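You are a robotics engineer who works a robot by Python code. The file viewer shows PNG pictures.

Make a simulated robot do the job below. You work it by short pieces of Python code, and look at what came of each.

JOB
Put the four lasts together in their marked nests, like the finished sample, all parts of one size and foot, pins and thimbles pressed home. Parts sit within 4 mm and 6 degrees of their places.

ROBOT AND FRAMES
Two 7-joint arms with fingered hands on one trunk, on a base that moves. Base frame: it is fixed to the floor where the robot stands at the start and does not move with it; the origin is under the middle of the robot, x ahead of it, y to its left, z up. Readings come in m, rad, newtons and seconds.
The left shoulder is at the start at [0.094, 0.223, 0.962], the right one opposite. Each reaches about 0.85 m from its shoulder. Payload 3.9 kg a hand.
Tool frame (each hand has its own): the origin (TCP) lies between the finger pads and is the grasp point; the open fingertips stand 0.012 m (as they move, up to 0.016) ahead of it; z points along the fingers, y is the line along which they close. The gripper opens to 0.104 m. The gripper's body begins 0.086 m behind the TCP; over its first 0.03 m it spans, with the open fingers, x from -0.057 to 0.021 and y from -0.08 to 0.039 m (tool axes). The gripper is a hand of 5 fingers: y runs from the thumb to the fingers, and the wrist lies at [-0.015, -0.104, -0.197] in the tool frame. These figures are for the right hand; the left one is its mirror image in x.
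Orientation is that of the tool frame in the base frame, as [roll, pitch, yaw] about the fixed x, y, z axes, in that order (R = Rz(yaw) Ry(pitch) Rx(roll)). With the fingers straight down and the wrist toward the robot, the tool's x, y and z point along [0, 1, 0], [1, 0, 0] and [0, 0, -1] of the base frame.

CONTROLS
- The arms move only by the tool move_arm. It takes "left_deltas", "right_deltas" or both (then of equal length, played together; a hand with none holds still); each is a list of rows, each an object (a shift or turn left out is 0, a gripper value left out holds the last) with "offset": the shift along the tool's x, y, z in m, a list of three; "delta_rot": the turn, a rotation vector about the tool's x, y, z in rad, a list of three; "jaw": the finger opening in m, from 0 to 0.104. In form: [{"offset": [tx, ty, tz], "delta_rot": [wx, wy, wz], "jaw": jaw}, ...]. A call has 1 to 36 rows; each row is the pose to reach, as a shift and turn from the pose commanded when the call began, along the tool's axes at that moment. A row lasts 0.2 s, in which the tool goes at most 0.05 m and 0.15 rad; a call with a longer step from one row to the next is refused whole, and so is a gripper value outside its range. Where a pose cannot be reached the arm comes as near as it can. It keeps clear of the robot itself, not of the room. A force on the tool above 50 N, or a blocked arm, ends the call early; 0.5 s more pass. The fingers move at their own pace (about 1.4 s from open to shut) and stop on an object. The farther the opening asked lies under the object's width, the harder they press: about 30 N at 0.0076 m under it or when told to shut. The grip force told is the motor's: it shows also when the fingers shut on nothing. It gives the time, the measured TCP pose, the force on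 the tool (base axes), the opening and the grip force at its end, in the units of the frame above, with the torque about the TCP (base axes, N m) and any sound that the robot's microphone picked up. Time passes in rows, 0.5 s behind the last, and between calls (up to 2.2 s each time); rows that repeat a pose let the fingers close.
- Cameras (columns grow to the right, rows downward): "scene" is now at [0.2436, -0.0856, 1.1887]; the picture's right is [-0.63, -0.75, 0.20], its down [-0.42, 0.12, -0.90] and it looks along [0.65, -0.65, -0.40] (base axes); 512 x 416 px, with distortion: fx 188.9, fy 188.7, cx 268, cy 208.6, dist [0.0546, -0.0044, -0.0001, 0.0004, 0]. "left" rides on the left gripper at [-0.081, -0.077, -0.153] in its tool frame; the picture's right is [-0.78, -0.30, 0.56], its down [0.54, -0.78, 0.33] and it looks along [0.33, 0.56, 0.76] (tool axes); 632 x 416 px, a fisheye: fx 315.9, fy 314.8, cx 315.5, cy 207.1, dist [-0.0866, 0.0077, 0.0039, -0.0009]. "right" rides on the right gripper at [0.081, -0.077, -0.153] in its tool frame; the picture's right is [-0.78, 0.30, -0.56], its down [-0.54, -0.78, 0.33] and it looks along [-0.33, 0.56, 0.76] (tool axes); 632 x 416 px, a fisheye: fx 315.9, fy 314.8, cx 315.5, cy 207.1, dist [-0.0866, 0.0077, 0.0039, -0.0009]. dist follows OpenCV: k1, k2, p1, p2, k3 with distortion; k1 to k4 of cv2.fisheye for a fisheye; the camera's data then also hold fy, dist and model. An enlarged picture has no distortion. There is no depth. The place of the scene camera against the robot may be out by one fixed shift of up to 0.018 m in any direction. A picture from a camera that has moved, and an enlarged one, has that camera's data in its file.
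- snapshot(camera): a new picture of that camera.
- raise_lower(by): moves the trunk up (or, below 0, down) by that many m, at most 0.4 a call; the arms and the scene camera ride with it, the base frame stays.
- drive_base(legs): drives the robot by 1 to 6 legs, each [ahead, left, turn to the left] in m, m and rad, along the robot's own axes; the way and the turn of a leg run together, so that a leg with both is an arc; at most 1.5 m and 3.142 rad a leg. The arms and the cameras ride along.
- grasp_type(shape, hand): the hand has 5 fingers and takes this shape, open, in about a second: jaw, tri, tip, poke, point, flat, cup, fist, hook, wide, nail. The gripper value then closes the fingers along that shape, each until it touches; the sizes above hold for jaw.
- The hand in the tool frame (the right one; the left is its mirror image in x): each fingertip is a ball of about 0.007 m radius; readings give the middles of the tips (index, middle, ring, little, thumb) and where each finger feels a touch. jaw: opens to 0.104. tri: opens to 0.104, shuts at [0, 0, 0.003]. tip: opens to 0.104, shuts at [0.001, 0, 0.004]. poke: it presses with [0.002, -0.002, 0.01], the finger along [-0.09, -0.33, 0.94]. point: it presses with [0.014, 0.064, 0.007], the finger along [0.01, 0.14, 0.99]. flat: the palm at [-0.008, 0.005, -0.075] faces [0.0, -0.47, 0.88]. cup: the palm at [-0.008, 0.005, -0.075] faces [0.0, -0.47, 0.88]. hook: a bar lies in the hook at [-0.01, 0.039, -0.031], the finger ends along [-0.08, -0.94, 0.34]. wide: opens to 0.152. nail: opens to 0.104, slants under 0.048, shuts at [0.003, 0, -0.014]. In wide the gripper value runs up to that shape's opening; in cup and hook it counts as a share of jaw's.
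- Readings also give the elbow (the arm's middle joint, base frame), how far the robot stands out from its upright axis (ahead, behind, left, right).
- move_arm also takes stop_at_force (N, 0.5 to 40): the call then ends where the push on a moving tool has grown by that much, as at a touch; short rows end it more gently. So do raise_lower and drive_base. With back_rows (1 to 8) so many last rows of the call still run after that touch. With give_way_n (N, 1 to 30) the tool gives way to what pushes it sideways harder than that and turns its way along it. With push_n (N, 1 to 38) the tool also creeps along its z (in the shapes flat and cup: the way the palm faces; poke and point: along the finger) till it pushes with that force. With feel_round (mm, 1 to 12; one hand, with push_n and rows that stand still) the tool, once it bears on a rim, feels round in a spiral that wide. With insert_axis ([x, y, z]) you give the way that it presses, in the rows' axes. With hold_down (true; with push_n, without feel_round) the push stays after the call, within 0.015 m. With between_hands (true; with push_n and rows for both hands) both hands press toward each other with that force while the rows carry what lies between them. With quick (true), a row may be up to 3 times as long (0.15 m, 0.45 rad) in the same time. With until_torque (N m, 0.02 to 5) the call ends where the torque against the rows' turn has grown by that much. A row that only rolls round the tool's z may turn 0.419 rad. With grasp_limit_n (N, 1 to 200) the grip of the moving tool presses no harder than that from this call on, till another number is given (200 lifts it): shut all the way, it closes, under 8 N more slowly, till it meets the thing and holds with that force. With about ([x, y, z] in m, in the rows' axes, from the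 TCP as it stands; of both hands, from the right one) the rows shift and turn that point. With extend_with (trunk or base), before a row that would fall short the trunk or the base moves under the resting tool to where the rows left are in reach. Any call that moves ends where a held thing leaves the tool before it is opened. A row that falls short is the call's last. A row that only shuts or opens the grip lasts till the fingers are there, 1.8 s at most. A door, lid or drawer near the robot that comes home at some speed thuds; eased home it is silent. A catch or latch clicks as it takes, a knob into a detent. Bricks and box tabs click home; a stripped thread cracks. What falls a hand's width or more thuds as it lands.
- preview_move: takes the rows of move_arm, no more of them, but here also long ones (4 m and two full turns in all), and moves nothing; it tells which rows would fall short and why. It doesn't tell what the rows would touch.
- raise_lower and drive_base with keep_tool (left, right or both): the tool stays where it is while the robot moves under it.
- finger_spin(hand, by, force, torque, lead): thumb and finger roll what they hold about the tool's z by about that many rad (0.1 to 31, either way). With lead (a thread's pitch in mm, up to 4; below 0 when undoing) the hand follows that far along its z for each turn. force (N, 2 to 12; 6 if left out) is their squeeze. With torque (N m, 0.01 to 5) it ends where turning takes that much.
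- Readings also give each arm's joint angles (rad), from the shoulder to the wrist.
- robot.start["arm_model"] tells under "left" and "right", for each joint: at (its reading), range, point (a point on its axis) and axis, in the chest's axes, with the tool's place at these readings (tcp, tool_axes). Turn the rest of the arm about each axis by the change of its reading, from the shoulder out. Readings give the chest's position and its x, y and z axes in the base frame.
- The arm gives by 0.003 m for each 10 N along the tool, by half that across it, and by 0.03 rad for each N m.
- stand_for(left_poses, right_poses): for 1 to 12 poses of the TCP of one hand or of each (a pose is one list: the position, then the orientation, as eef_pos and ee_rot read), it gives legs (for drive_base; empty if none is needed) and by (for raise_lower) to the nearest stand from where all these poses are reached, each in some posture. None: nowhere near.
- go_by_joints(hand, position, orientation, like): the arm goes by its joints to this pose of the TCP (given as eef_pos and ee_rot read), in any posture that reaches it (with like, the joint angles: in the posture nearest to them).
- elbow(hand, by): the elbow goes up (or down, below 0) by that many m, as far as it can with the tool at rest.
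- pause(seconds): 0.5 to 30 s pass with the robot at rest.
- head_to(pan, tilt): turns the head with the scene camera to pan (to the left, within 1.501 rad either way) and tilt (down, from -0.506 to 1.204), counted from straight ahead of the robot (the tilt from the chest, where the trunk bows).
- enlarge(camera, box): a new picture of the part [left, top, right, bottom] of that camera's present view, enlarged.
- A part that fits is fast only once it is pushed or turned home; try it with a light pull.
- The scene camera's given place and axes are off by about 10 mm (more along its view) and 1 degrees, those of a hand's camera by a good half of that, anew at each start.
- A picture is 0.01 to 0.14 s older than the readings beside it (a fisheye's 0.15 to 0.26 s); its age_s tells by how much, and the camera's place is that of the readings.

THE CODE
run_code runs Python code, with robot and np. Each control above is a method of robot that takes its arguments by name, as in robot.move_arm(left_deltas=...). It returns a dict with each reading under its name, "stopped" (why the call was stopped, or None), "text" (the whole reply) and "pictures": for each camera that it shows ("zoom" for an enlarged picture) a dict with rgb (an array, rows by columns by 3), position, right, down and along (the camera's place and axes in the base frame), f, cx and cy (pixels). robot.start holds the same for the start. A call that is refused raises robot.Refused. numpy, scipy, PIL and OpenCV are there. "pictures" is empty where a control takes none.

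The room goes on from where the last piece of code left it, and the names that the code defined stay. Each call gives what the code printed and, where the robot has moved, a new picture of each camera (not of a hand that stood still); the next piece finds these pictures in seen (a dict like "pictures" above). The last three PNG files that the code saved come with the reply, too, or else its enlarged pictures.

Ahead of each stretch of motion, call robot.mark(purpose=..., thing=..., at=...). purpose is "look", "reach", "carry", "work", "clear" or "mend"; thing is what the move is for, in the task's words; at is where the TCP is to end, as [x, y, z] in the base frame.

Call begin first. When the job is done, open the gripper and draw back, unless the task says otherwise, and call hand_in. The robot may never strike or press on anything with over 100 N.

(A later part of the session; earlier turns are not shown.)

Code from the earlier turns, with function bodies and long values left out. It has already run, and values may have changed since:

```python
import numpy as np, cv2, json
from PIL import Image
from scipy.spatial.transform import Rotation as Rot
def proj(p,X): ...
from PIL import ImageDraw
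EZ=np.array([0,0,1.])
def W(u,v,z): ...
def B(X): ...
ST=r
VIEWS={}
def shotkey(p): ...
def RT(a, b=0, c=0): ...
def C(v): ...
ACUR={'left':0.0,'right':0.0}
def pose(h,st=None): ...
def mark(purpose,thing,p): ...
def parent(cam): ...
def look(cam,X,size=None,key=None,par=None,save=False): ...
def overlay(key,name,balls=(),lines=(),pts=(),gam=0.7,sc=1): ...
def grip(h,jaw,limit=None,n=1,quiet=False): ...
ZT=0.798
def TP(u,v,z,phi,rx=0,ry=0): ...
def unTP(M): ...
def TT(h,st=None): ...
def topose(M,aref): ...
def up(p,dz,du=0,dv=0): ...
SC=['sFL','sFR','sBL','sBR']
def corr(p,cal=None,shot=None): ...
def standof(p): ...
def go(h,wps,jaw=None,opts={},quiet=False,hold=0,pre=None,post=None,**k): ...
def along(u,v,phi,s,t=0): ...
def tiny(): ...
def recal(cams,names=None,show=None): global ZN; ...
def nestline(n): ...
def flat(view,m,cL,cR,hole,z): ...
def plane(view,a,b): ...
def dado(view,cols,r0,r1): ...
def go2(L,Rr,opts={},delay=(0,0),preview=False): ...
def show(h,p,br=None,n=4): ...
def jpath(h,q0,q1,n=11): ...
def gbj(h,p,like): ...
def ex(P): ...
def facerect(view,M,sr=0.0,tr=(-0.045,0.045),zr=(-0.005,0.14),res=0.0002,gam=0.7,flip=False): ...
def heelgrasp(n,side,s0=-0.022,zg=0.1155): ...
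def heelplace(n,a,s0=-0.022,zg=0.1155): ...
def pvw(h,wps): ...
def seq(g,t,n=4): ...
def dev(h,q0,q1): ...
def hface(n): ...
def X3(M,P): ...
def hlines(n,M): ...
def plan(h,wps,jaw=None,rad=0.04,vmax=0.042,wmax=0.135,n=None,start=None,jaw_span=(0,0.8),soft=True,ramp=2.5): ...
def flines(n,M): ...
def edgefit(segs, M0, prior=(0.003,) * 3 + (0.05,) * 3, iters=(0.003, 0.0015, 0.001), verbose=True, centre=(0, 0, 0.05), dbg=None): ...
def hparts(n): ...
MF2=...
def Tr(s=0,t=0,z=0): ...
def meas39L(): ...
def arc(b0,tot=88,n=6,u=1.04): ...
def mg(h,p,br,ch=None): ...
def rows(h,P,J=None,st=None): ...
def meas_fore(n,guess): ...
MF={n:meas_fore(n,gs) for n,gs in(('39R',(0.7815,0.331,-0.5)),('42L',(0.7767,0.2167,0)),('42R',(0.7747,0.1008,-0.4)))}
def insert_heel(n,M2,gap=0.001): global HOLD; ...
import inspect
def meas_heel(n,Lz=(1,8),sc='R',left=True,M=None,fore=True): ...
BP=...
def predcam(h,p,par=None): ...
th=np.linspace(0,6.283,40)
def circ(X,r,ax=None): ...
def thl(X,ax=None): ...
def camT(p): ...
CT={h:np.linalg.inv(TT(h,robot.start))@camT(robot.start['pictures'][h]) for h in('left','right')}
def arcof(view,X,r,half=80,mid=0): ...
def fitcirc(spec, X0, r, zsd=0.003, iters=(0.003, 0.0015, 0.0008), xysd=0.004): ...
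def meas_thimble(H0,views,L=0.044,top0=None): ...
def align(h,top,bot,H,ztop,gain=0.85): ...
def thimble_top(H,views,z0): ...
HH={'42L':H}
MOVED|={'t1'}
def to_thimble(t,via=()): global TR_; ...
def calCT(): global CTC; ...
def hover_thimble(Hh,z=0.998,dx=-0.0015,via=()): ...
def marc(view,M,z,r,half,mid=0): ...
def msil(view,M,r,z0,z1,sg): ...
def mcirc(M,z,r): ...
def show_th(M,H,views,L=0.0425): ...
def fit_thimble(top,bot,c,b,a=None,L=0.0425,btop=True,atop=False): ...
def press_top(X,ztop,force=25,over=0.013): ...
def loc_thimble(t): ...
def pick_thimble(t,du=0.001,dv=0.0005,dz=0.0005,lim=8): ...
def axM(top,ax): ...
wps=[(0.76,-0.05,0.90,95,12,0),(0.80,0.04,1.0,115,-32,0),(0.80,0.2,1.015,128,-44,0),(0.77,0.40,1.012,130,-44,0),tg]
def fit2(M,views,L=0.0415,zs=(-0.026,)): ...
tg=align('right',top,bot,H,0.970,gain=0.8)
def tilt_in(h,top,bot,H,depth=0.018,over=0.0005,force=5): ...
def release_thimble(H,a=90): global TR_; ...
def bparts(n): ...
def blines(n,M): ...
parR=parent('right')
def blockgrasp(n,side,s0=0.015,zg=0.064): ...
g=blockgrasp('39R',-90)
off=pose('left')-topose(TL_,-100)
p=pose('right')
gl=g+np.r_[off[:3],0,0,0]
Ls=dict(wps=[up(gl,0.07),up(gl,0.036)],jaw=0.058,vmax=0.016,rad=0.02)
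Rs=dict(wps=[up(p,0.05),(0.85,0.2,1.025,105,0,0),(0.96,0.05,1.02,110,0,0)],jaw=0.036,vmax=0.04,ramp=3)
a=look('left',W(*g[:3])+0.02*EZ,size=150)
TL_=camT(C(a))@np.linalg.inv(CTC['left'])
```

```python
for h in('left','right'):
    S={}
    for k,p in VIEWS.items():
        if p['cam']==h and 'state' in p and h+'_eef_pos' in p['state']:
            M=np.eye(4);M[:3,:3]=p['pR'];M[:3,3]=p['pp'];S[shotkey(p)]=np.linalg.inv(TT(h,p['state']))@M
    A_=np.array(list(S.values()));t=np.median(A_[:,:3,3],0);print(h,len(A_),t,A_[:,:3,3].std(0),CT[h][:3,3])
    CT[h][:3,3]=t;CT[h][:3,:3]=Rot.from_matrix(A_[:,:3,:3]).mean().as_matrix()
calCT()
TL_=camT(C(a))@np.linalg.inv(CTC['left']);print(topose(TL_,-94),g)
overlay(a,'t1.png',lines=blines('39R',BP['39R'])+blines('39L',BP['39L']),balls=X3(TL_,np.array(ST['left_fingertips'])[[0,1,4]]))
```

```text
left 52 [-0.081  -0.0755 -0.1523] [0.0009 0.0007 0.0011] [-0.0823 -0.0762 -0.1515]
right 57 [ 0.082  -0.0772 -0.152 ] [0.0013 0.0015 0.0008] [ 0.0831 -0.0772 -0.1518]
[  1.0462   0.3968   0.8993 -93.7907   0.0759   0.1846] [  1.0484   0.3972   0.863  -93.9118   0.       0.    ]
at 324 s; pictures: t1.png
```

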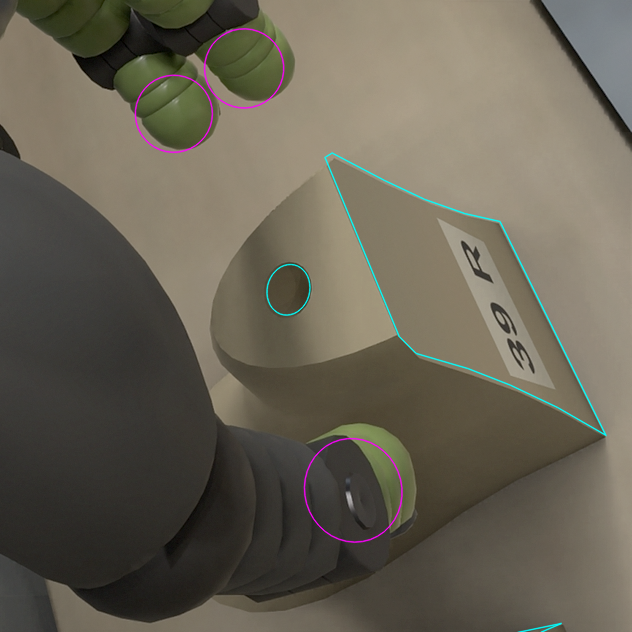

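```python
def truetool(h,view): return camT(C(view))@np.linalg.inv(CTC[h])
def grasp_block(n,g,dx=0.001,lim=22,h='left'):
    global HB,MB0
    tt=topose(TL_,g[3]);p=pose(h);d=g-tt;d[:3]+=dx*B(RT(g[3])[:,0])*(1 if h=='left' else -1);d[4:]*=0.5;print(d)
    go(h,[p+d],vmax=0.012,quiet=True)
    r=grip(h,0.0,limit=lim)
    HB=np.linalg.inv(TT(h))@BP[n];return r
r=grasp_block('39R',g);MOVED.add('b39R')
mark('carry','instep block 39R',(0.797,0.3316,0.92))
p=pose('left');go('left',[up(p,0.01)],vmax=0.003,soft=False,ramp=2)
print(np.array(ST['left_fingertips'])[[0,1,4]])
M=TT('left')@HB;a=look('left',X3(M,[0.01,0,0.05])[0],size=150);b=look('scene',X3(M,[0.01,0,0.05])[0],size=50)
overlay(a,'t1.png',lines=blines('39R',M));overlay(b,'t2.png',lines=blines('39R',M))
```

```text
[ 0.0032  0.0003 -0.0363 -0.1211 -0.038  -0.0923]
t 327.5 stopped: None
  left [  1.0514   0.3971   0.8618 -93.7068   0.1719   0.1485] F [ 0.3  0.5 -0.2] T [-0.05  0.02 -0.02] w 0.0321 gf 22.3 q [1.285, 0.358, -0.956, 0.803, 1.618, -1.487, -1.304] el [0.78 0.58 1.05]
  > left_mean force: [-0.07, 0.16, 0.1]
  > left_touch: [[-0.0087, 0.0182, 0.0043], [0.0082, 0.0167, 0.004], -, -, [-0.0017, -0.021, 0.0031]]
  > right_mean force: [-0.05, -0.08, 0.02]
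  > left joints allow a turn about the tool's z of: [0.175, -3.491]
  tips [[-0.0093, 0.0234, 0.0037], [0.009, 0.0204, 0.0031], [0.025, -0.0075, -0.0574], [0.0361, -0.008, -0.0627], [-0.0005, -0.0259, 0.0023]]
t 328.8 stopped: None
  left [  1.049    0.398    0.8734 -93.7068   0.1719   0.034 ] F [ 0.4 -0.8 -2.2] T [-0.02  0.04 -0.02] w 0.0286 gf 22.2 q [1.297, 0.365, -0.951, 0.82, 1.618, -1.501, -1.286] el [0.78 0.58 1.05]
  > left_touch: [[-0.0093, 0.0177, 0.0047], [0.0083, 0.016, 0.0039], -, -, [-0.0009, -0.0197, 0.0033]]
  > left joints allow a turn about the tool's z of: [0.349, -3.491]
  err [-0.0024  0.0008  0.0016  0.      0.     -0.1146] 5 rows
[[-0.0093  0.0234  0.0037]
 [ 0.009   0.0204  0.0031]
 [-0.0007 -0.0244  0.0029]]
at 329 s; pictures: scene, left, t1.png, t2.png
```

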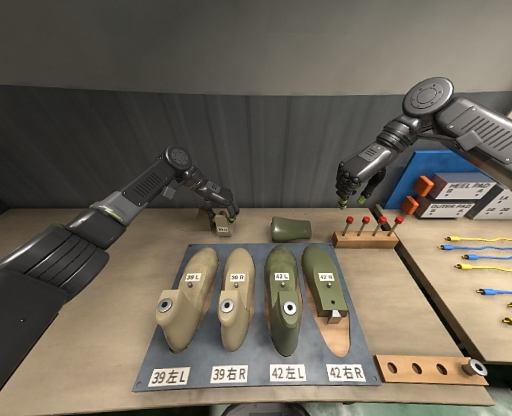

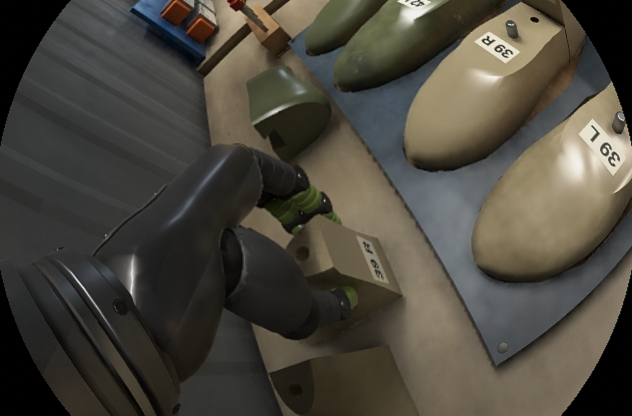

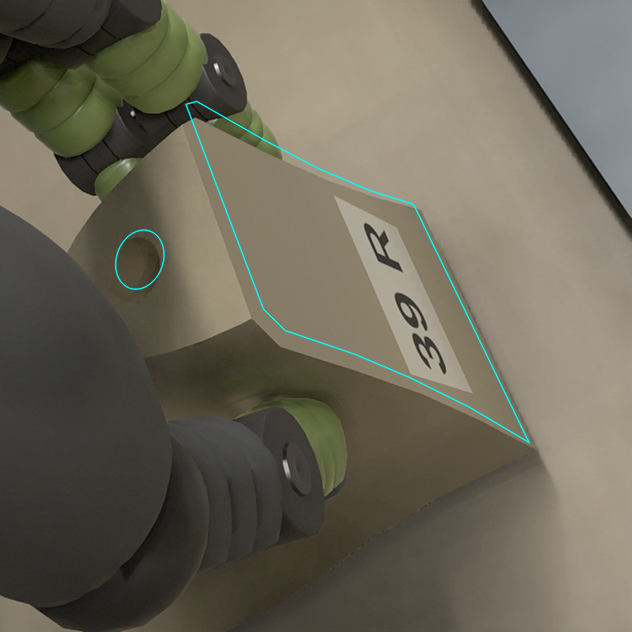

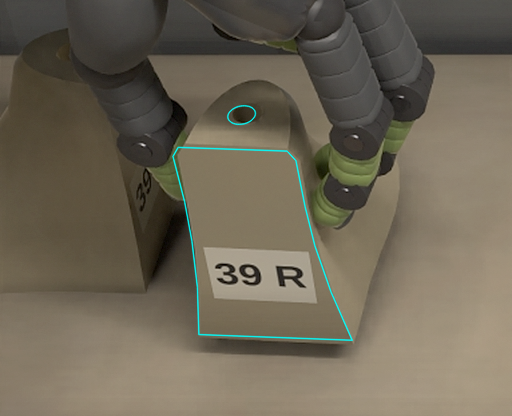

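```python
def seat(n): return MF[n]@Tr(0,0,0.046)
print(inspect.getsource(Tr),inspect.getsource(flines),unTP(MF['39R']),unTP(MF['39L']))
tg=topose(seat('39R')@Tr(0.005,0,0.021)@np.linalg.inv(HB),-90);print(tg)
p=pose('left');wps=[up(p,0.055,-0.01),up(tg,0.014,0.1),up(tg,0.006,0.02),tg]
if pvw('left',wps):
    go('left',wps,vmax=0.024,ramp=5,hold=1)
    recal(['left','right','scene'],names=SC+['b39L'])
    M=TT('left')@HB;X=X3(M,[0.02,0,0.035])[0];a,b,c=look('left',X,size=170),look('scene',X,size=70),look('right',X,size=100)
    for k,nm in((a,'t1.png'),(b,'t2.png'),(c,'t3.png')):overlay(k,nm,lines=blines('39R',M)+flines('39R',MF['39R']))
```

```text
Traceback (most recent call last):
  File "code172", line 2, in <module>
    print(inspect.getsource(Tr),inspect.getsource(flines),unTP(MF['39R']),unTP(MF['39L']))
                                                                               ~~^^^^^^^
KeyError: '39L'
at 329 s; pictures: none, as the robot has not moved
```

```python
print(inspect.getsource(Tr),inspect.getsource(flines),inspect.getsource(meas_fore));print({k:unTP(v) for k,v in MF.items()});print(type(MF2),unTP(MF2) if isinstance(MF2,np.ndarray) else MF2)
```

```text
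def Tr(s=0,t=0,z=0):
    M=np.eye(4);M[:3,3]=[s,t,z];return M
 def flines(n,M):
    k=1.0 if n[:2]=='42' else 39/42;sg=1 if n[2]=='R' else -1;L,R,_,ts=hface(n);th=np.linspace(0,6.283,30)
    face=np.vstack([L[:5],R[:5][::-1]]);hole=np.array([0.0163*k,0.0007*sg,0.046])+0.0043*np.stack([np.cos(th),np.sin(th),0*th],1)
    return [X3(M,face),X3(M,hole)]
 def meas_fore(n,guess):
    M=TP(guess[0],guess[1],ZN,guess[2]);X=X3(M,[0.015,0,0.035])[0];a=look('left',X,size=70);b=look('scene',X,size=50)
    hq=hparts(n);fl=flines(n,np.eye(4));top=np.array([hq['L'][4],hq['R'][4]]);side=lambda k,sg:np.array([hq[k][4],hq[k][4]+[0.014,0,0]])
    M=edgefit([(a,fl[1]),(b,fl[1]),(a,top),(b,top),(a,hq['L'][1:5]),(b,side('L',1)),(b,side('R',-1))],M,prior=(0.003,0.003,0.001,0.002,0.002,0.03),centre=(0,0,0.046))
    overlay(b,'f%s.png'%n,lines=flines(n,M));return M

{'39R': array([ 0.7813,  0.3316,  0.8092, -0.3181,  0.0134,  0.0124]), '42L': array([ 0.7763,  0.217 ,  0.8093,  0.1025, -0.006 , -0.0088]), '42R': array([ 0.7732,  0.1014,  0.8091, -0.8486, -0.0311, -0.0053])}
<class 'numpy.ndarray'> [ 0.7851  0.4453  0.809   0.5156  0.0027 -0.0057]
at 329 s; pictures: none, as the robot has not moved
```

```python
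MF['39L']=MF2.copy()
recal(['right','scene'],names=SC+['b39L'])
def meas_fore2(n,cams=('scene','right')):
    k=1.0 if n[:2]=='42' else 39/42;ts=0.0007*(1 if n[2]=='R' else -1);M=MF[n]
    h0=X3(M,[0.0163*k,ts,0.046])[0];p0=X3(M,[0.054*k,ts,0.046])[0]
    vs=[look(cm,(h0+p0)/2,size=44 if cm=='scene' else 70) for cm in cams];vs=[v for v in vs if v]
    h=fitcirc([(v,179,0) for v in vs],h0,0.0042,zsd=0.0005,iters=(0.002,0.001,0.0007))
    Mp=np.eye(4);Mp[:3,3]=p0
    Mp=edgefit(sum([[(v,msil(v,Mp,0.004,0.001,0.012,s)) for s in(1,-1)]+[(v,marc(v,Mp,0,0.004,60))] for v in vs],[]),Mp,prior=(0.002,0.002,0.0003,1e-4,1e-4,1e-4),iters=(0.0015,0.0008,0.0006),verbose=False);pg=Mp[:3,3]
    hb,pb=B(h),B(pg);phi=np.degrees(np.arctan2(pb[1]-hb[1],pb[0]-hb[0]));print(n,'hole',hb,'peg',pb,'dist',np.linalg.norm((pb-hb)[:2]).round(4),'phi',round(phi,2),'was',B(h0),B(p0))
    ims=[]
    for v in vs:overlay(v,'tt.png',lines=[circ(h,0.0042),circ(pg,0.004),circ(pg+0.014*EZ,0.003)]);ims.append(Image.open('tt.png').resize((420,420 if VIEWS[v]['cam']!='scene' else 341)))
    return h,pg,ims
FH={};S=Image.new('RGB',(1680,840))
for i,n in enumerate(['39L','39R','42L','42R']):
    h,pg,ims=meas_fore2(n);FH[n]=(h,pg)
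    for j,im in enumerate(ims):S.paste(im,(i*420,j*420))
S.save('t1.png')
```

```text
GOAL {'39L': array([0.7827, 0.4471]), '39R': array([0.7812, 0.3312]), '42L': array([0.7755, 0.2179]), '42R': array([0.7744, 0.1021])} PHI -0.54 dz 0.001 scale 0.9982755539390632
14 obs; shots [array([-0.2, -0.8,  0.1,  0.5, -0.2,  0.5]), array([-0.1,  0. ,  0.2,  0.1, -0.2,  0.1])]
39L hole [0.8003 0.445  0.855 ] peg [0.8347 0.444  0.855 ] dist 0.0344 phi -1.68 was [0.8002 0.4448 0.855 ] [0.8352 0.4451 0.855 ]
39R hole [0.7959 0.3328 0.8544] peg [0.8307 0.3308 0.855 ] dist 0.0348 phi -3.28 was [0.7964 0.3322 0.8552] [0.8314 0.332  0.8552]
42L hole [0.7926 0.2157 0.8557] peg [0.8313 0.2151 0.8553] dist 0.0387 phi -0.81 was [0.7926 0.2164 0.8553] [0.8303 0.2164 0.8553]
42R hole [0.7892 0.1022 0.8549] peg [0.8263 0.1009 0.8539] dist 0.0372 phi -1.9 was [0.7895 0.1019 0.8551] [0.8272 0.1013 0.8551]
at 329 s; pictures: tt.png, t1.png
```

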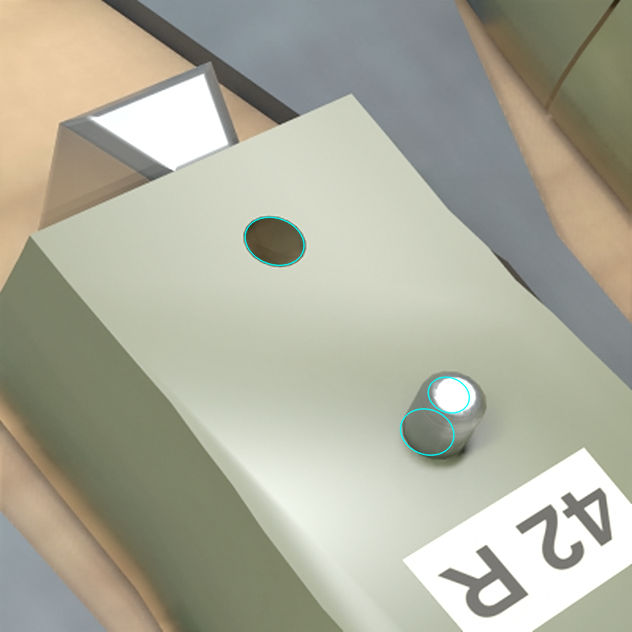

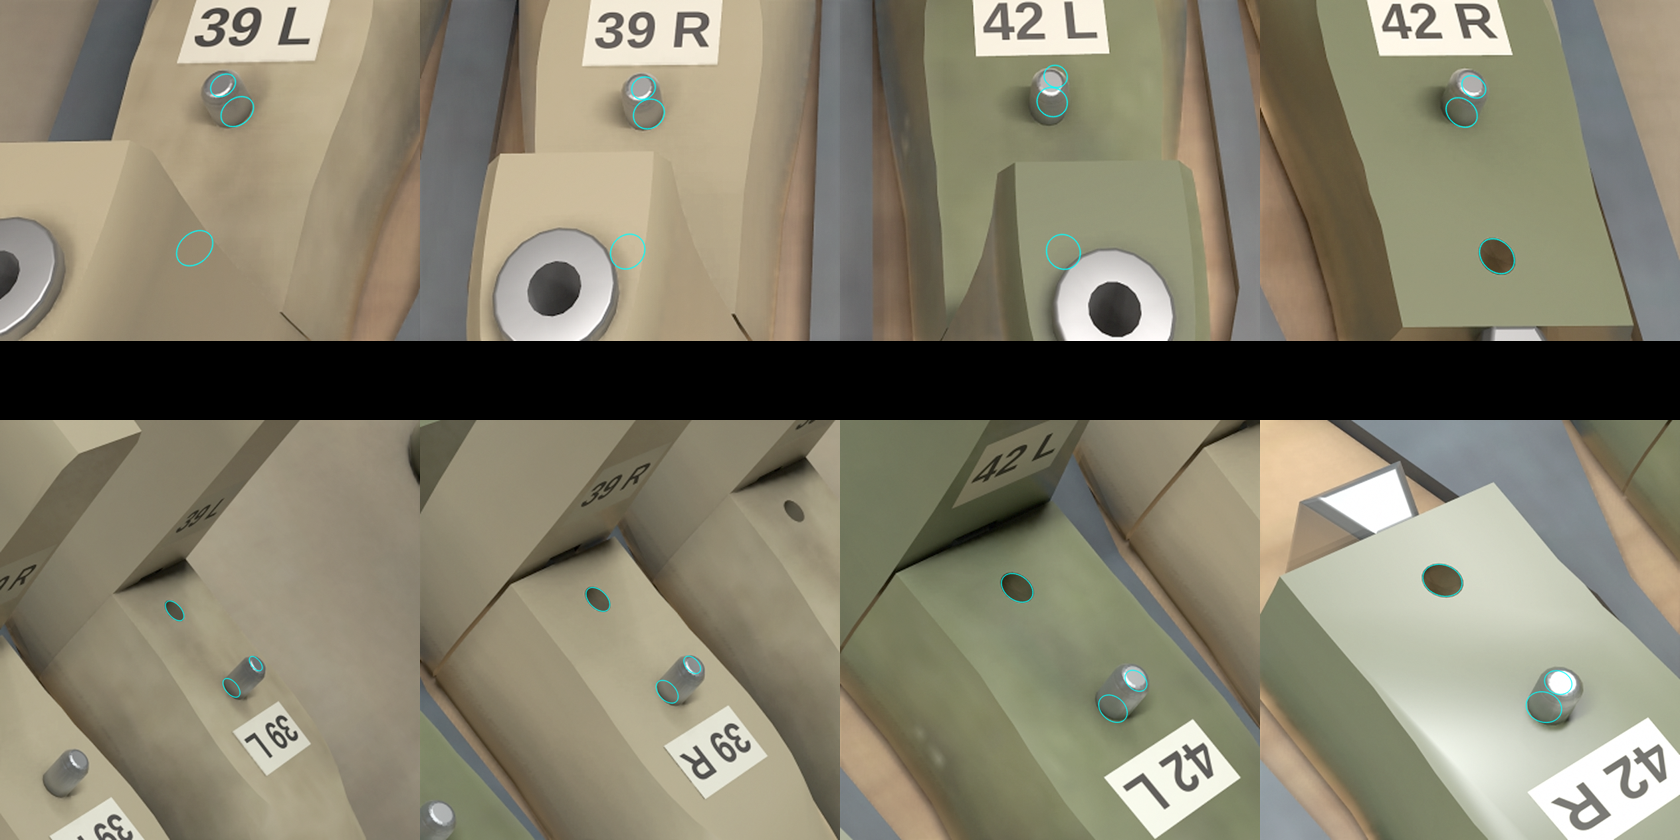

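```python
def meas_fore2(n,cams=('scene','right')):
    k=1.0 if n[:2]=='42' else 39/42;ts=0.0007*(1 if n[2]=='R' else -1);M=MF[n]
    h0=X3(M,[0.0163*k,ts,0.046])[0];p0=X3(M,[0.054*k,ts,0.046])[0]
    vs=[look(cm,(h0+p0)/2,size=44 if cm=='scene' else 70) for cm in cams];vs=[v for v in vs if v]
    h=fitcirc([(v,179,0) for v in vs if VIEWS[v]['cam']!='scene' or n not in HH],h0,0.0041,zsd=0.0002,iters=(0.002,0.001,0.0007))
    Mp=np.eye(4);Mp[:3,3]=p0
    Mp=edgefit(sum([[(v,msil(v,Mp,0.005,0.001,0.0115,s)) for s in(1,-1)]+[(v,marc(v,Mp,0,0.005,60)),(v,marc(v,Mp,0.014,0.003,179))] for v in vs],[]),Mp,prior=(0.002,0.002,0.0003,1e-4,1e-4,1e-4),iters=(0.001,0.0006,0.0005),verbose=False);pg=Mp[:3,3]
    hb,pb=B(h),B(pg);phi=np.degrees(np.arctan2(pb[1]-hb[1],pb[0]-hb[0]));print(n,'hole',hb,'peg',pb,'dist',np.linalg.norm((pb-hb)[:2]).round(4),'phi',round(phi,2),'was',B(h0),B(p0))
    ims=[]
    for v in vs:overlay(v,'tt.png',lines=[circ(h,0.0041),circ(pg,0.005),circ(pg+0.014*EZ,0.003)]);ims.append(Image.open('tt.png').resize((420,420 if VIEWS[v]['cam']!='scene' else 341)))
    return h,pg,ims
FH={};S=Image.new('RGB',(1680,840))
for i,n in enumerate(['39L','39R','42L','42R']):
    h,pg,ims=meas_fore2(n);FH[n]=(h,pg)
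    for j,im in enumerate(ims):S.paste(im,(i*420,j*420))
import os;os.remove('tt.png');S.save('t1.png')
```

```text
39L hole [0.8002 0.4449 0.855 ] peg [0.8353 0.4454 0.8548] dist 0.0351 phi 0.89 was [0.8002 0.4448 0.855 ] [0.8352 0.4451 0.855 ]
39R hole [0.7962 0.3317 0.8552] peg [0.8312 0.332  0.855 ] dist 0.035 phi 0.53 was [0.7964 0.3322 0.8552] [0.8314 0.332  0.8552]
42L hole [0.7925 0.216  0.8553] peg [0.8301 0.2164 0.8548] dist 0.0376 phi 0.62 was [0.7926 0.2164 0.8553] [0.8303 0.2164 0.8553]
42R hole [0.7892 0.1021 0.8551] peg [0.827  0.1016 0.8548] dist 0.0379 phi -0.86 was [0.7895 0.1019 0.8551] [0.8272 0.1013 0.8551]
at 329 s; pictures: t1.png
```

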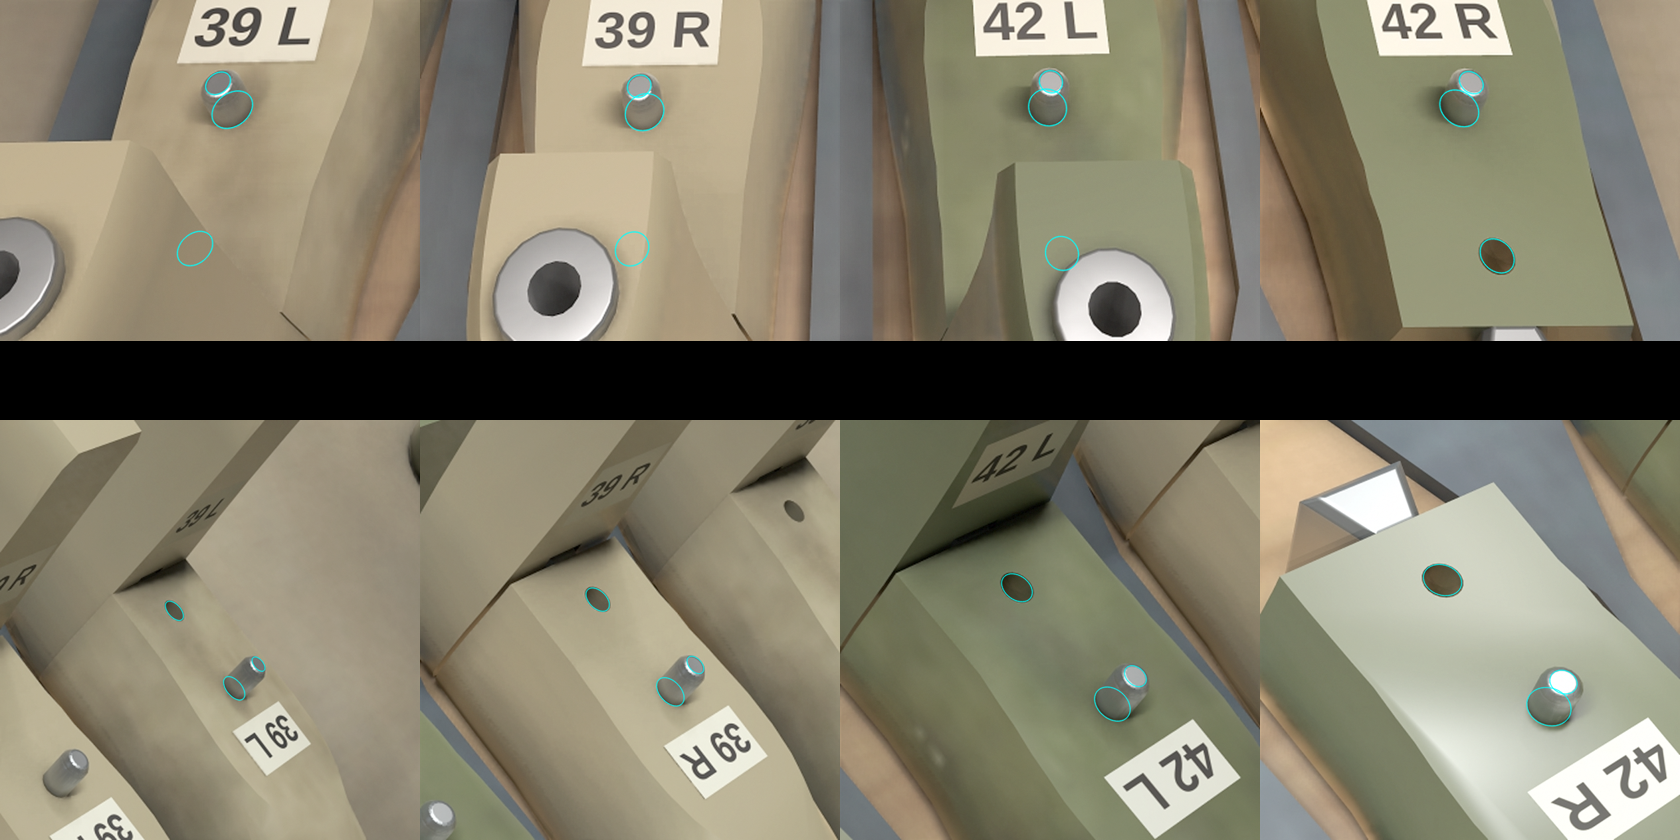

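```python
MF['39R']=TP(0.7811,0.3313,0.8092,0.0)
tg=topose(seat('39R')@Tr(0.005,0,0.021)@np.linalg.inv(HB),-90);print(tg)
p=pose('left');wps=[up(p,0.055,-0.01),up(tg,0.014,0.1),up(tg,0.006,0.02),tg]
def blook(n,M,cams=('left','scene','right')):
    X=X3(M,[0.02,0,0.035])[0];vs=[look(cm,X,size={'left':170,'scene':70,'right':100}[cm]) for cm in cams]
    for i,k in enumerate(vs):
        if k:overlay(k,'t%d.png'%(i+1),lines=blines(n,M)+flines(n,MF[n]))
    return vs
if pvw('left',wps):
    go('left',wps,vmax=0.024,ramp=5,hold=1)
    recal(['left','right','scene'],names=SC+['b39L'])
    M=TT('left')@HB;a,b,c=blook('39R',M)
```

```text
[  0.8039   0.3312   0.938  -89.7959   0.2945   0.3344]
every row is in reach
t 332.7 stopped: None
  left [  0.805    0.3322   0.9362 -90.2117   0.2865   0.435 ] F [-0.7 -0.  -2. ] T [-0.01  0.04 -0.01] w 0.0283 gf 21.8 q [1.114, 0.747, -0.96, 2.121, 1.559, -1.351, -0.328] el [0.7  0.7  1.03]
  > left_touch: [[-0.0089, 0.018, 0.0044], [0.0088, 0.0162, 0.0039], -, -, [-0.0012, -0.0205, 0.003]]
  > left joints allow a turn about the tool's z of: [2.967, -2.793]
  err [ 0.0011  0.001  -0.0018 -0.4158 -0.008   0.1006] 19 rows
GOAL {'39L': array([0.7826, 0.447 ]), '39R': array([0.7812, 0.3312]), '42L': array([0.7754, 0.2179]), '42R': array([0.7744, 0.1021])} PHI -0.53 dz 0.001 scale 0.9982456413295755
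31 obs; shots [array([ 0.4,  1.4,  0.4,  0.3,  1.7, -1. ]), array([-0.1, -0.8,  0.1,  0.5, -0. ,  0.6]), array([ 0.1, -0. ,  0.1,  0.2, -0. ,  0. ])]
at 333 s; pictures: scene, left, t1.png, t2.png, t3.png
```

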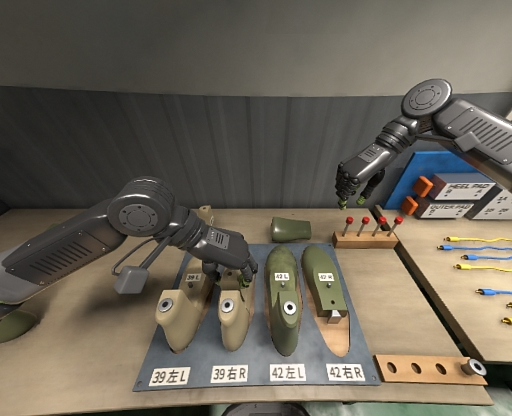

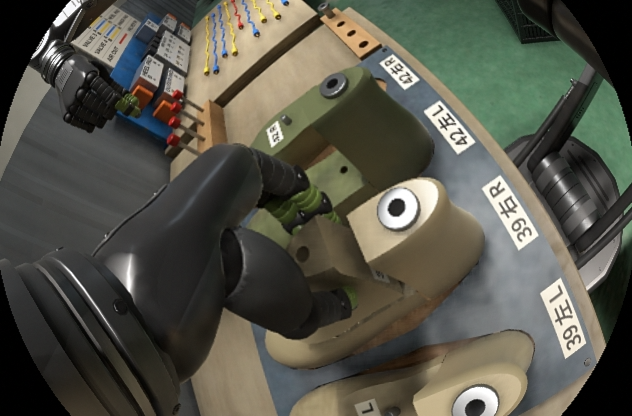

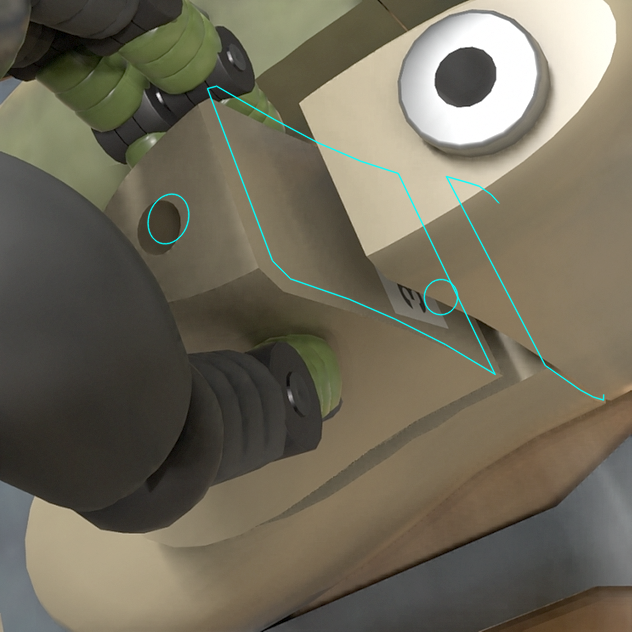

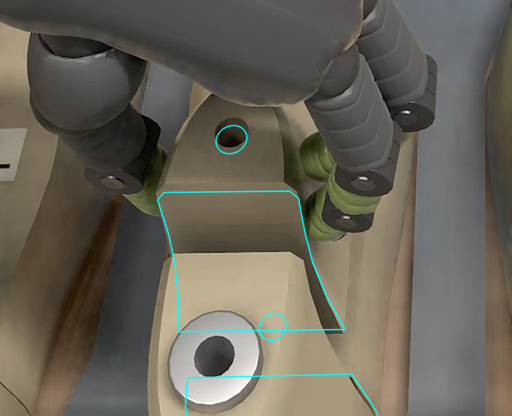

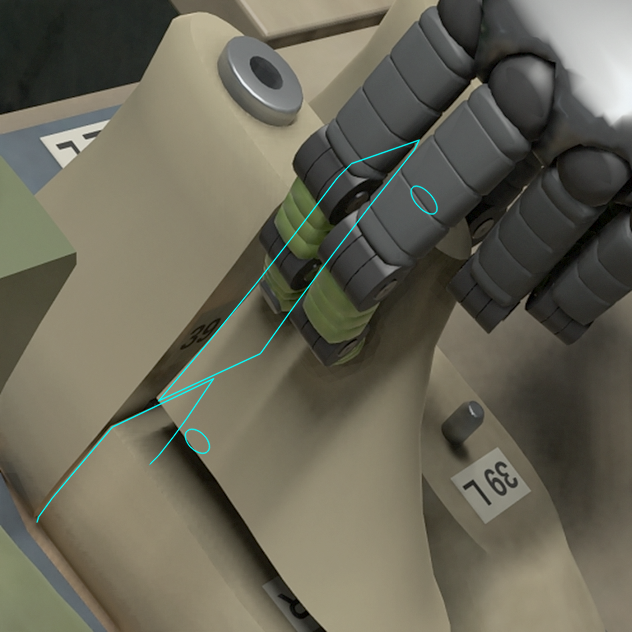

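```python
def planrect(view,M,z=0,sr=(-0.01,0.13),tr=(-0.045,0.045),res=0.0002,gam=0.6):
    p=C(view);ss=np.arange(sr[1],sr[0],-res);ts=np.arange(tr[1],tr[0],-res);SS_,TT_=np.meshgrid(ss,ts,indexing='ij')
    uv=proj(p,X3(M,np.stack([SS_.ravel(),TT_.ravel(),z+0*SS_.ravel()],1))).astype(np.float32)
    im=cv2.remap(p['rgb'],uv[:,0].reshape(SS_.shape),uv[:,1].reshape(SS_.shape),cv2.INTER_CUBIC);I=Image.fromarray((255*(im/255.)**gam).astype(np.uint8));D=ImageDraw.Draw(I,'RGBA')
    for s in np.arange(0,sr[1],0.01):D.line([(0,(sr[1]-s)/res),(I.width,(sr[1]-s)/res)],fill=(255,255,0,45));D.text((1,(sr[1]-s)/res),'%d'%round(s*1000))
    for t in np.arange(-0.04,0.041,0.01):D.line([((tr[1]-t)/res,0),((tr[1]-t)/res,I.height)],fill=(255,255,0,45));D.text(((tr[1]-t)/res,1),'%d'%round(t*1000))
    return np.array(I)
vk=[k for k in VIEWS if VIEWS[k]['cam']=='left' and abs(VIEWS[k]['state']['clock']-324.4)<0.1][-1]
ims=[planrect(vk,BP['39R']),planrect('a59',BP['39R']),planrect('a87',BP['39L']),planrect('a59',BP['39L'])]
Image.fromarray(np.hstack(ims)).save('t1.png')
```

```text
at 333 s; pictures: t1.png
```

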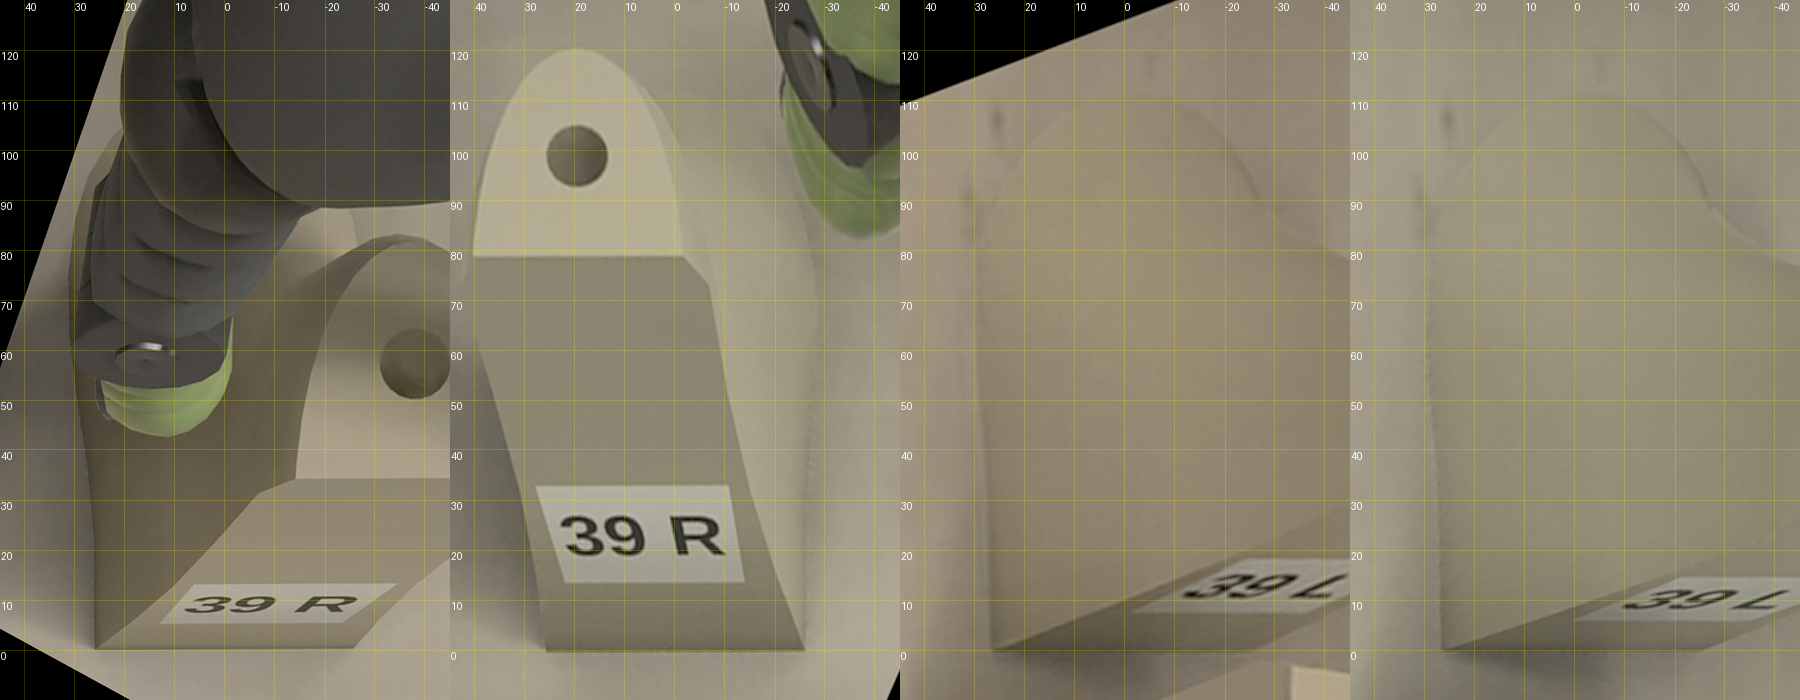

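```python
def bparts(n):
    L,R,hole,ts=hface(n);k=1.0 if n[:2]=='42' else 39/42;sg=1 if n[2]=='R' else -1
    L=L[4:]-[0,0,0.046];R=R[4:]-[0,0,0.046];hc=np.array([0.0163*k,ts,0.088])
    s=np.array([0,20,30,42,55,70,80,92])*1e-3*k*42/39;med=np.array([25.8,26.2,27,28.5,30,31,30.5,28])*1e-3*k*42/39;lat=np.array([25.9,26.1,26.5,27.3,28.2,28.8,27.8,24.5])*1e-3*k*42/39
    bl,br=(med,-lat) if sg>0 else (lat,-med)
    return dict(L=L,R=R,hc=hc,hole=hc+0.0042*np.stack([np.cos(th),np.sin(th),0*th],1),top=np.array([L[-1],R[-1]]),bot=np.array([L[0],R[0]]),bL=np.stack([s,bl,0*s],1),bR=np.stack([s,br,0*s],1))
def blines(n,M):
    q=bparts(n);return [X3(M,np.vstack([q['L'],q['R'][::-1],q['L'][:1]])),X3(M,q['hole']),X3(M,q['bL']),X3(M,q['bR'])]
def fit_block(n,M,a,b,c,extra=()):
    q=bparts(n)
    segs=[(a,q['hole']),(a,q['top']),(a,q['L']),(a,q['bL'][:6]),(b,q['hole']),(b,q['top']),(b,q['L'][3:]),(b,q['R'][3:]),(c,q['bR'][:6]),(c,q['R'][:2])]+list(extra)
    M=edgefit([s for s in segs if s[0]],M,iters=(0.003,0.0015,0.001,0.0007),centre=(0.02,0,0.05))
    D=np.linalg.inv(seat(n))@M;print('rel',D[:3,3],Rot.from_matrix(D[:3,:3]).as_rotvec(degrees=True))
    for i,k in enumerate((a,b,c)):
        if k:overlay(k,'t%d.png'%(i+1),lines=blines(n,M)+flines(n,MF[n]))
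    return M
Mb=fit_block('39R',M,a,b,c)
```

```text
fit [ 0.7858  0.3334  0.8743 -0.4916  0.1738  2.6579] sd [0.0001 0.0001 0.0002 0.0028 0.0021 0.0034]
   res [('v946', 17, -0.23), ('v946', 22, 0.07), ('v946', 59, 0.06), ('v946', 46, -0.05), ('v947', 17, -0.35), ('v947', 22, 0.07), ('v947', 16, 0.42), ('v947', 16, -0.12), ('v948', 46, -0.01), ('v948', 15, 0.03)]
rel [0.0047 0.0021 0.0191] [ 0.1852  2.6571 -0.4955]
at 333 s; pictures: t1.png, t2.png, t3.png
```

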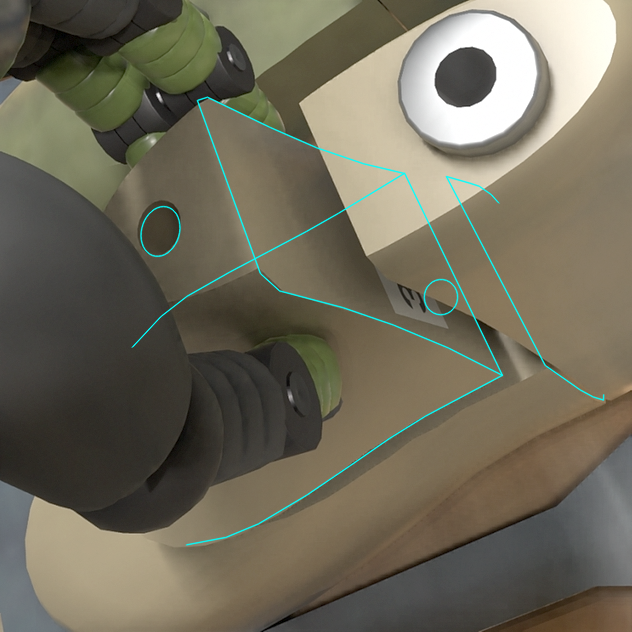

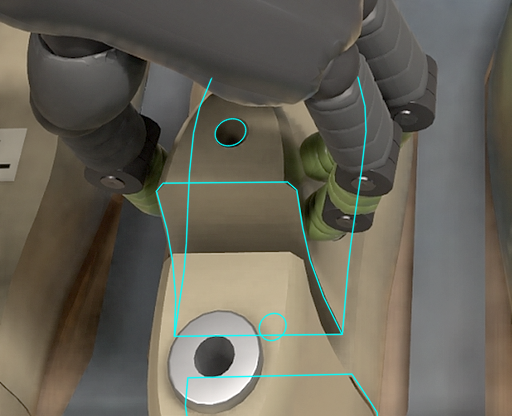

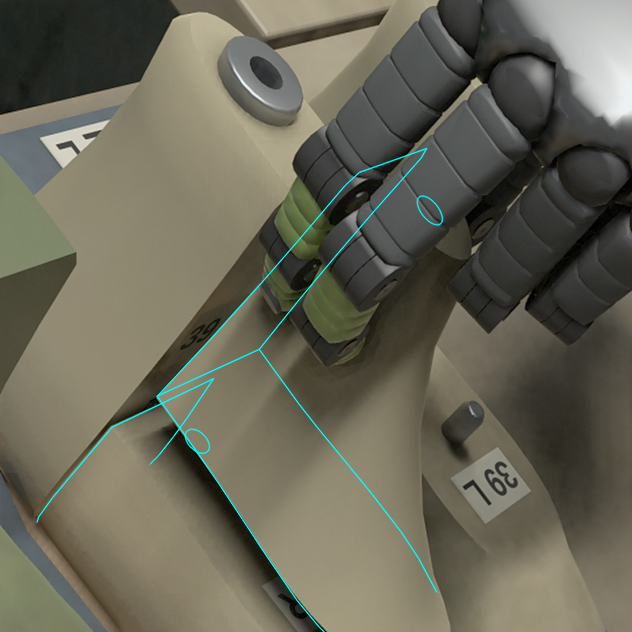

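```python
def insert_block(n,Mb,h='left',ds=0.0,dt=0.0):
    global HB
    HB=np.linalg.inv(TT(h))@Mb
    tg=topose(seat(n)@Tr(ds,dt,0)@np.linalg.inv(HB),ACUR[h]);print(tg-pose(h))
    mark('work','instep block %s onto its peg'%n,tg)
    r=go(h,[up(tg,0.0185),up(tg,0.0175),up(tg,-0.004)],vmax=0.003,wmax=0.02,rad=0.0003,soft=False,ramp=1.5,opts={'stop_at_force':6})
    M=TT(h)@HB;D=np.linalg.inv(seat(n))@M;print('by hold',D[:3,3]);return M
M=insert_block('39R',Mb);a,b,c=blook('39R',M)
```

```text
[-0.0076 -0.0017 -0.0183  0.5009  2.657  -0.187 ]
t 335.3 stopped: None
  left [  0.796    0.3297   0.9182 -89.6388   2.6929   0.3777] F [0.5 0.8 3.8] T [-0.06  0.01  0.01] w 0.0283 gf 21.8 q [1.061, 0.77, -0.983, 2.182, 1.466, -1.3, -0.312] el [0.7  0.7  1.02]
  > left_touch: [[-0.0092, 0.0186, 0.0041], [0.009, 0.0154, 0.004], -, -, [-0.0007, -0.0218, 0.0023]]
  > left joints allow a turn about the tool's z of: [3.142, -2.618]
  err [-0.0014 -0.0008  0.0043  0.0721 -0.2505  0.1297] 12 rows
by hold [-0.0017 -0.0007  0.0004]
at 335 s; pictures: scene, left, t1.png, t2.png, t3.png
```

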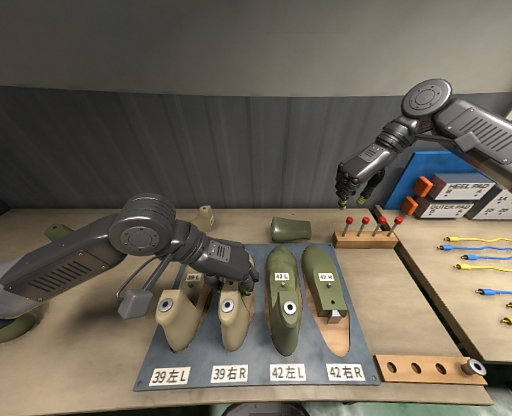

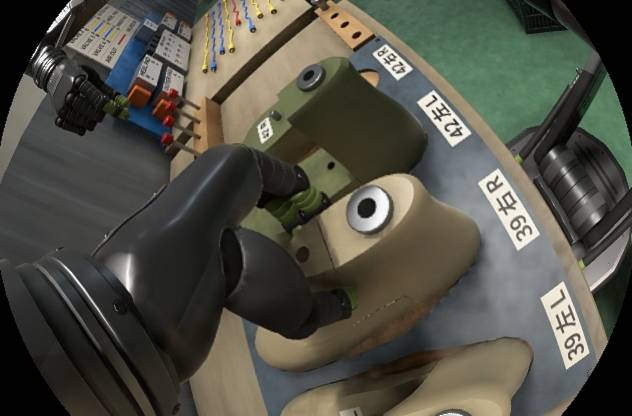

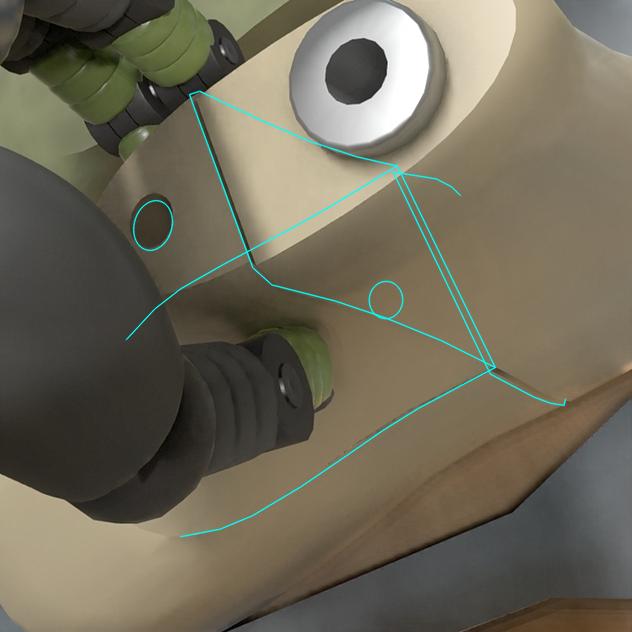

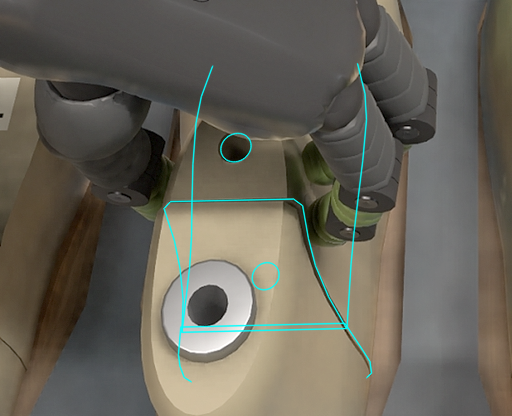

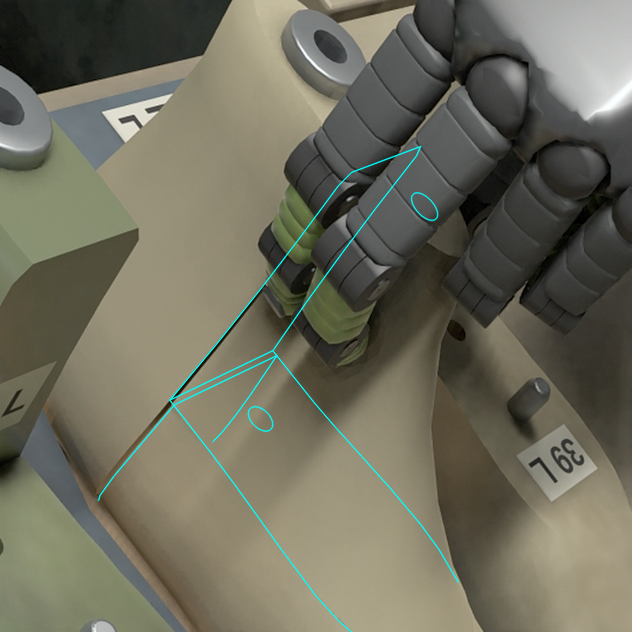

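```python
def to_block(n,g,via,h='left',zup=0.06,jaw=0.058,vmax=0.038):
    global TL_
    p=pose(h);wps=[up(p,zup)]+list(via)+[up(g,0.085),up(g,0.038)]
    if not pvw(h,wps+[g]):return
    mark('clear','instep block',up(p,zup));grip(h,jaw,quiet=True)
    mark('reach','instep block '+n,g)
    go(h,wps,jaw=jaw,vmax=vmax,rad=0.03,ramp=3,hold=1)
    recal(['left','right','scene'],names=SC+[k for k in['b39L','b42L','b42R'] if k not in MOVED])
    a=look(h,W(*g[:3])+0.01*EZ,size=160);TL_=truetool(h,a);print(topose(TL_,g[3]),g)
    overlay(a,'t1.png',lines=blines(n,BP[n]),balls=X3(TL_,np.array(ST[h+'_fingertips'])[[0,1,4]]));return a
g=blockgrasp('39L',-90);print(g)
a=to_block('39L',g,[(0.92,0.39,0.99,-55,0,0)])
```

```text
[ 1.089   0.464   0.863  -3.4219  0.      0.    ]
every row is in reach
t 341.6 stopped: None
  left [ 1.0895  0.465   0.8975 -3.2367 -0.1719 -0.0913] F [-0.4  0.1 -0.7] T [-0.04  0.02  0.02] w 0.058 gf 0.2 q [1.204, 0.606, -1.0, 1.408, 0.792, -1.265, 0.625] el [0.74 0.65 1.03]
  > left joints allow a turn about the tool's z of: [1.396, -1.745]
  err [ 0.0005  0.0009 -0.0035  0.1852 -0.1719 -0.0913] 19 rows
GOAL {'39L': array([0.7829, 0.4472]), '39R': array([0.7814, 0.3313]), '42L': array([0.7756, 0.2179]), '42R': array([0.7745, 0.1021])} PHI -0.55 dz 0.0009 scale 0.9985090867719569
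19 obs; shots [array([-0.7,  2.3, -0.3,  2.3,  1.2,  2. ]), array([-0.2, -0.9,  0.1,  0.1, -0.1,  0.5]), array([ 0. , -0. ,  0.1,  0. , -0.1,  0.1])]
[ 1.0881  0.4653  0.8976 -3.2589 -0.0945 -0.0737] [ 1.089   0.464   0.863  -3.4219  0.      0.    ]
at 342 s; pictures: scene, left, t1.png
```

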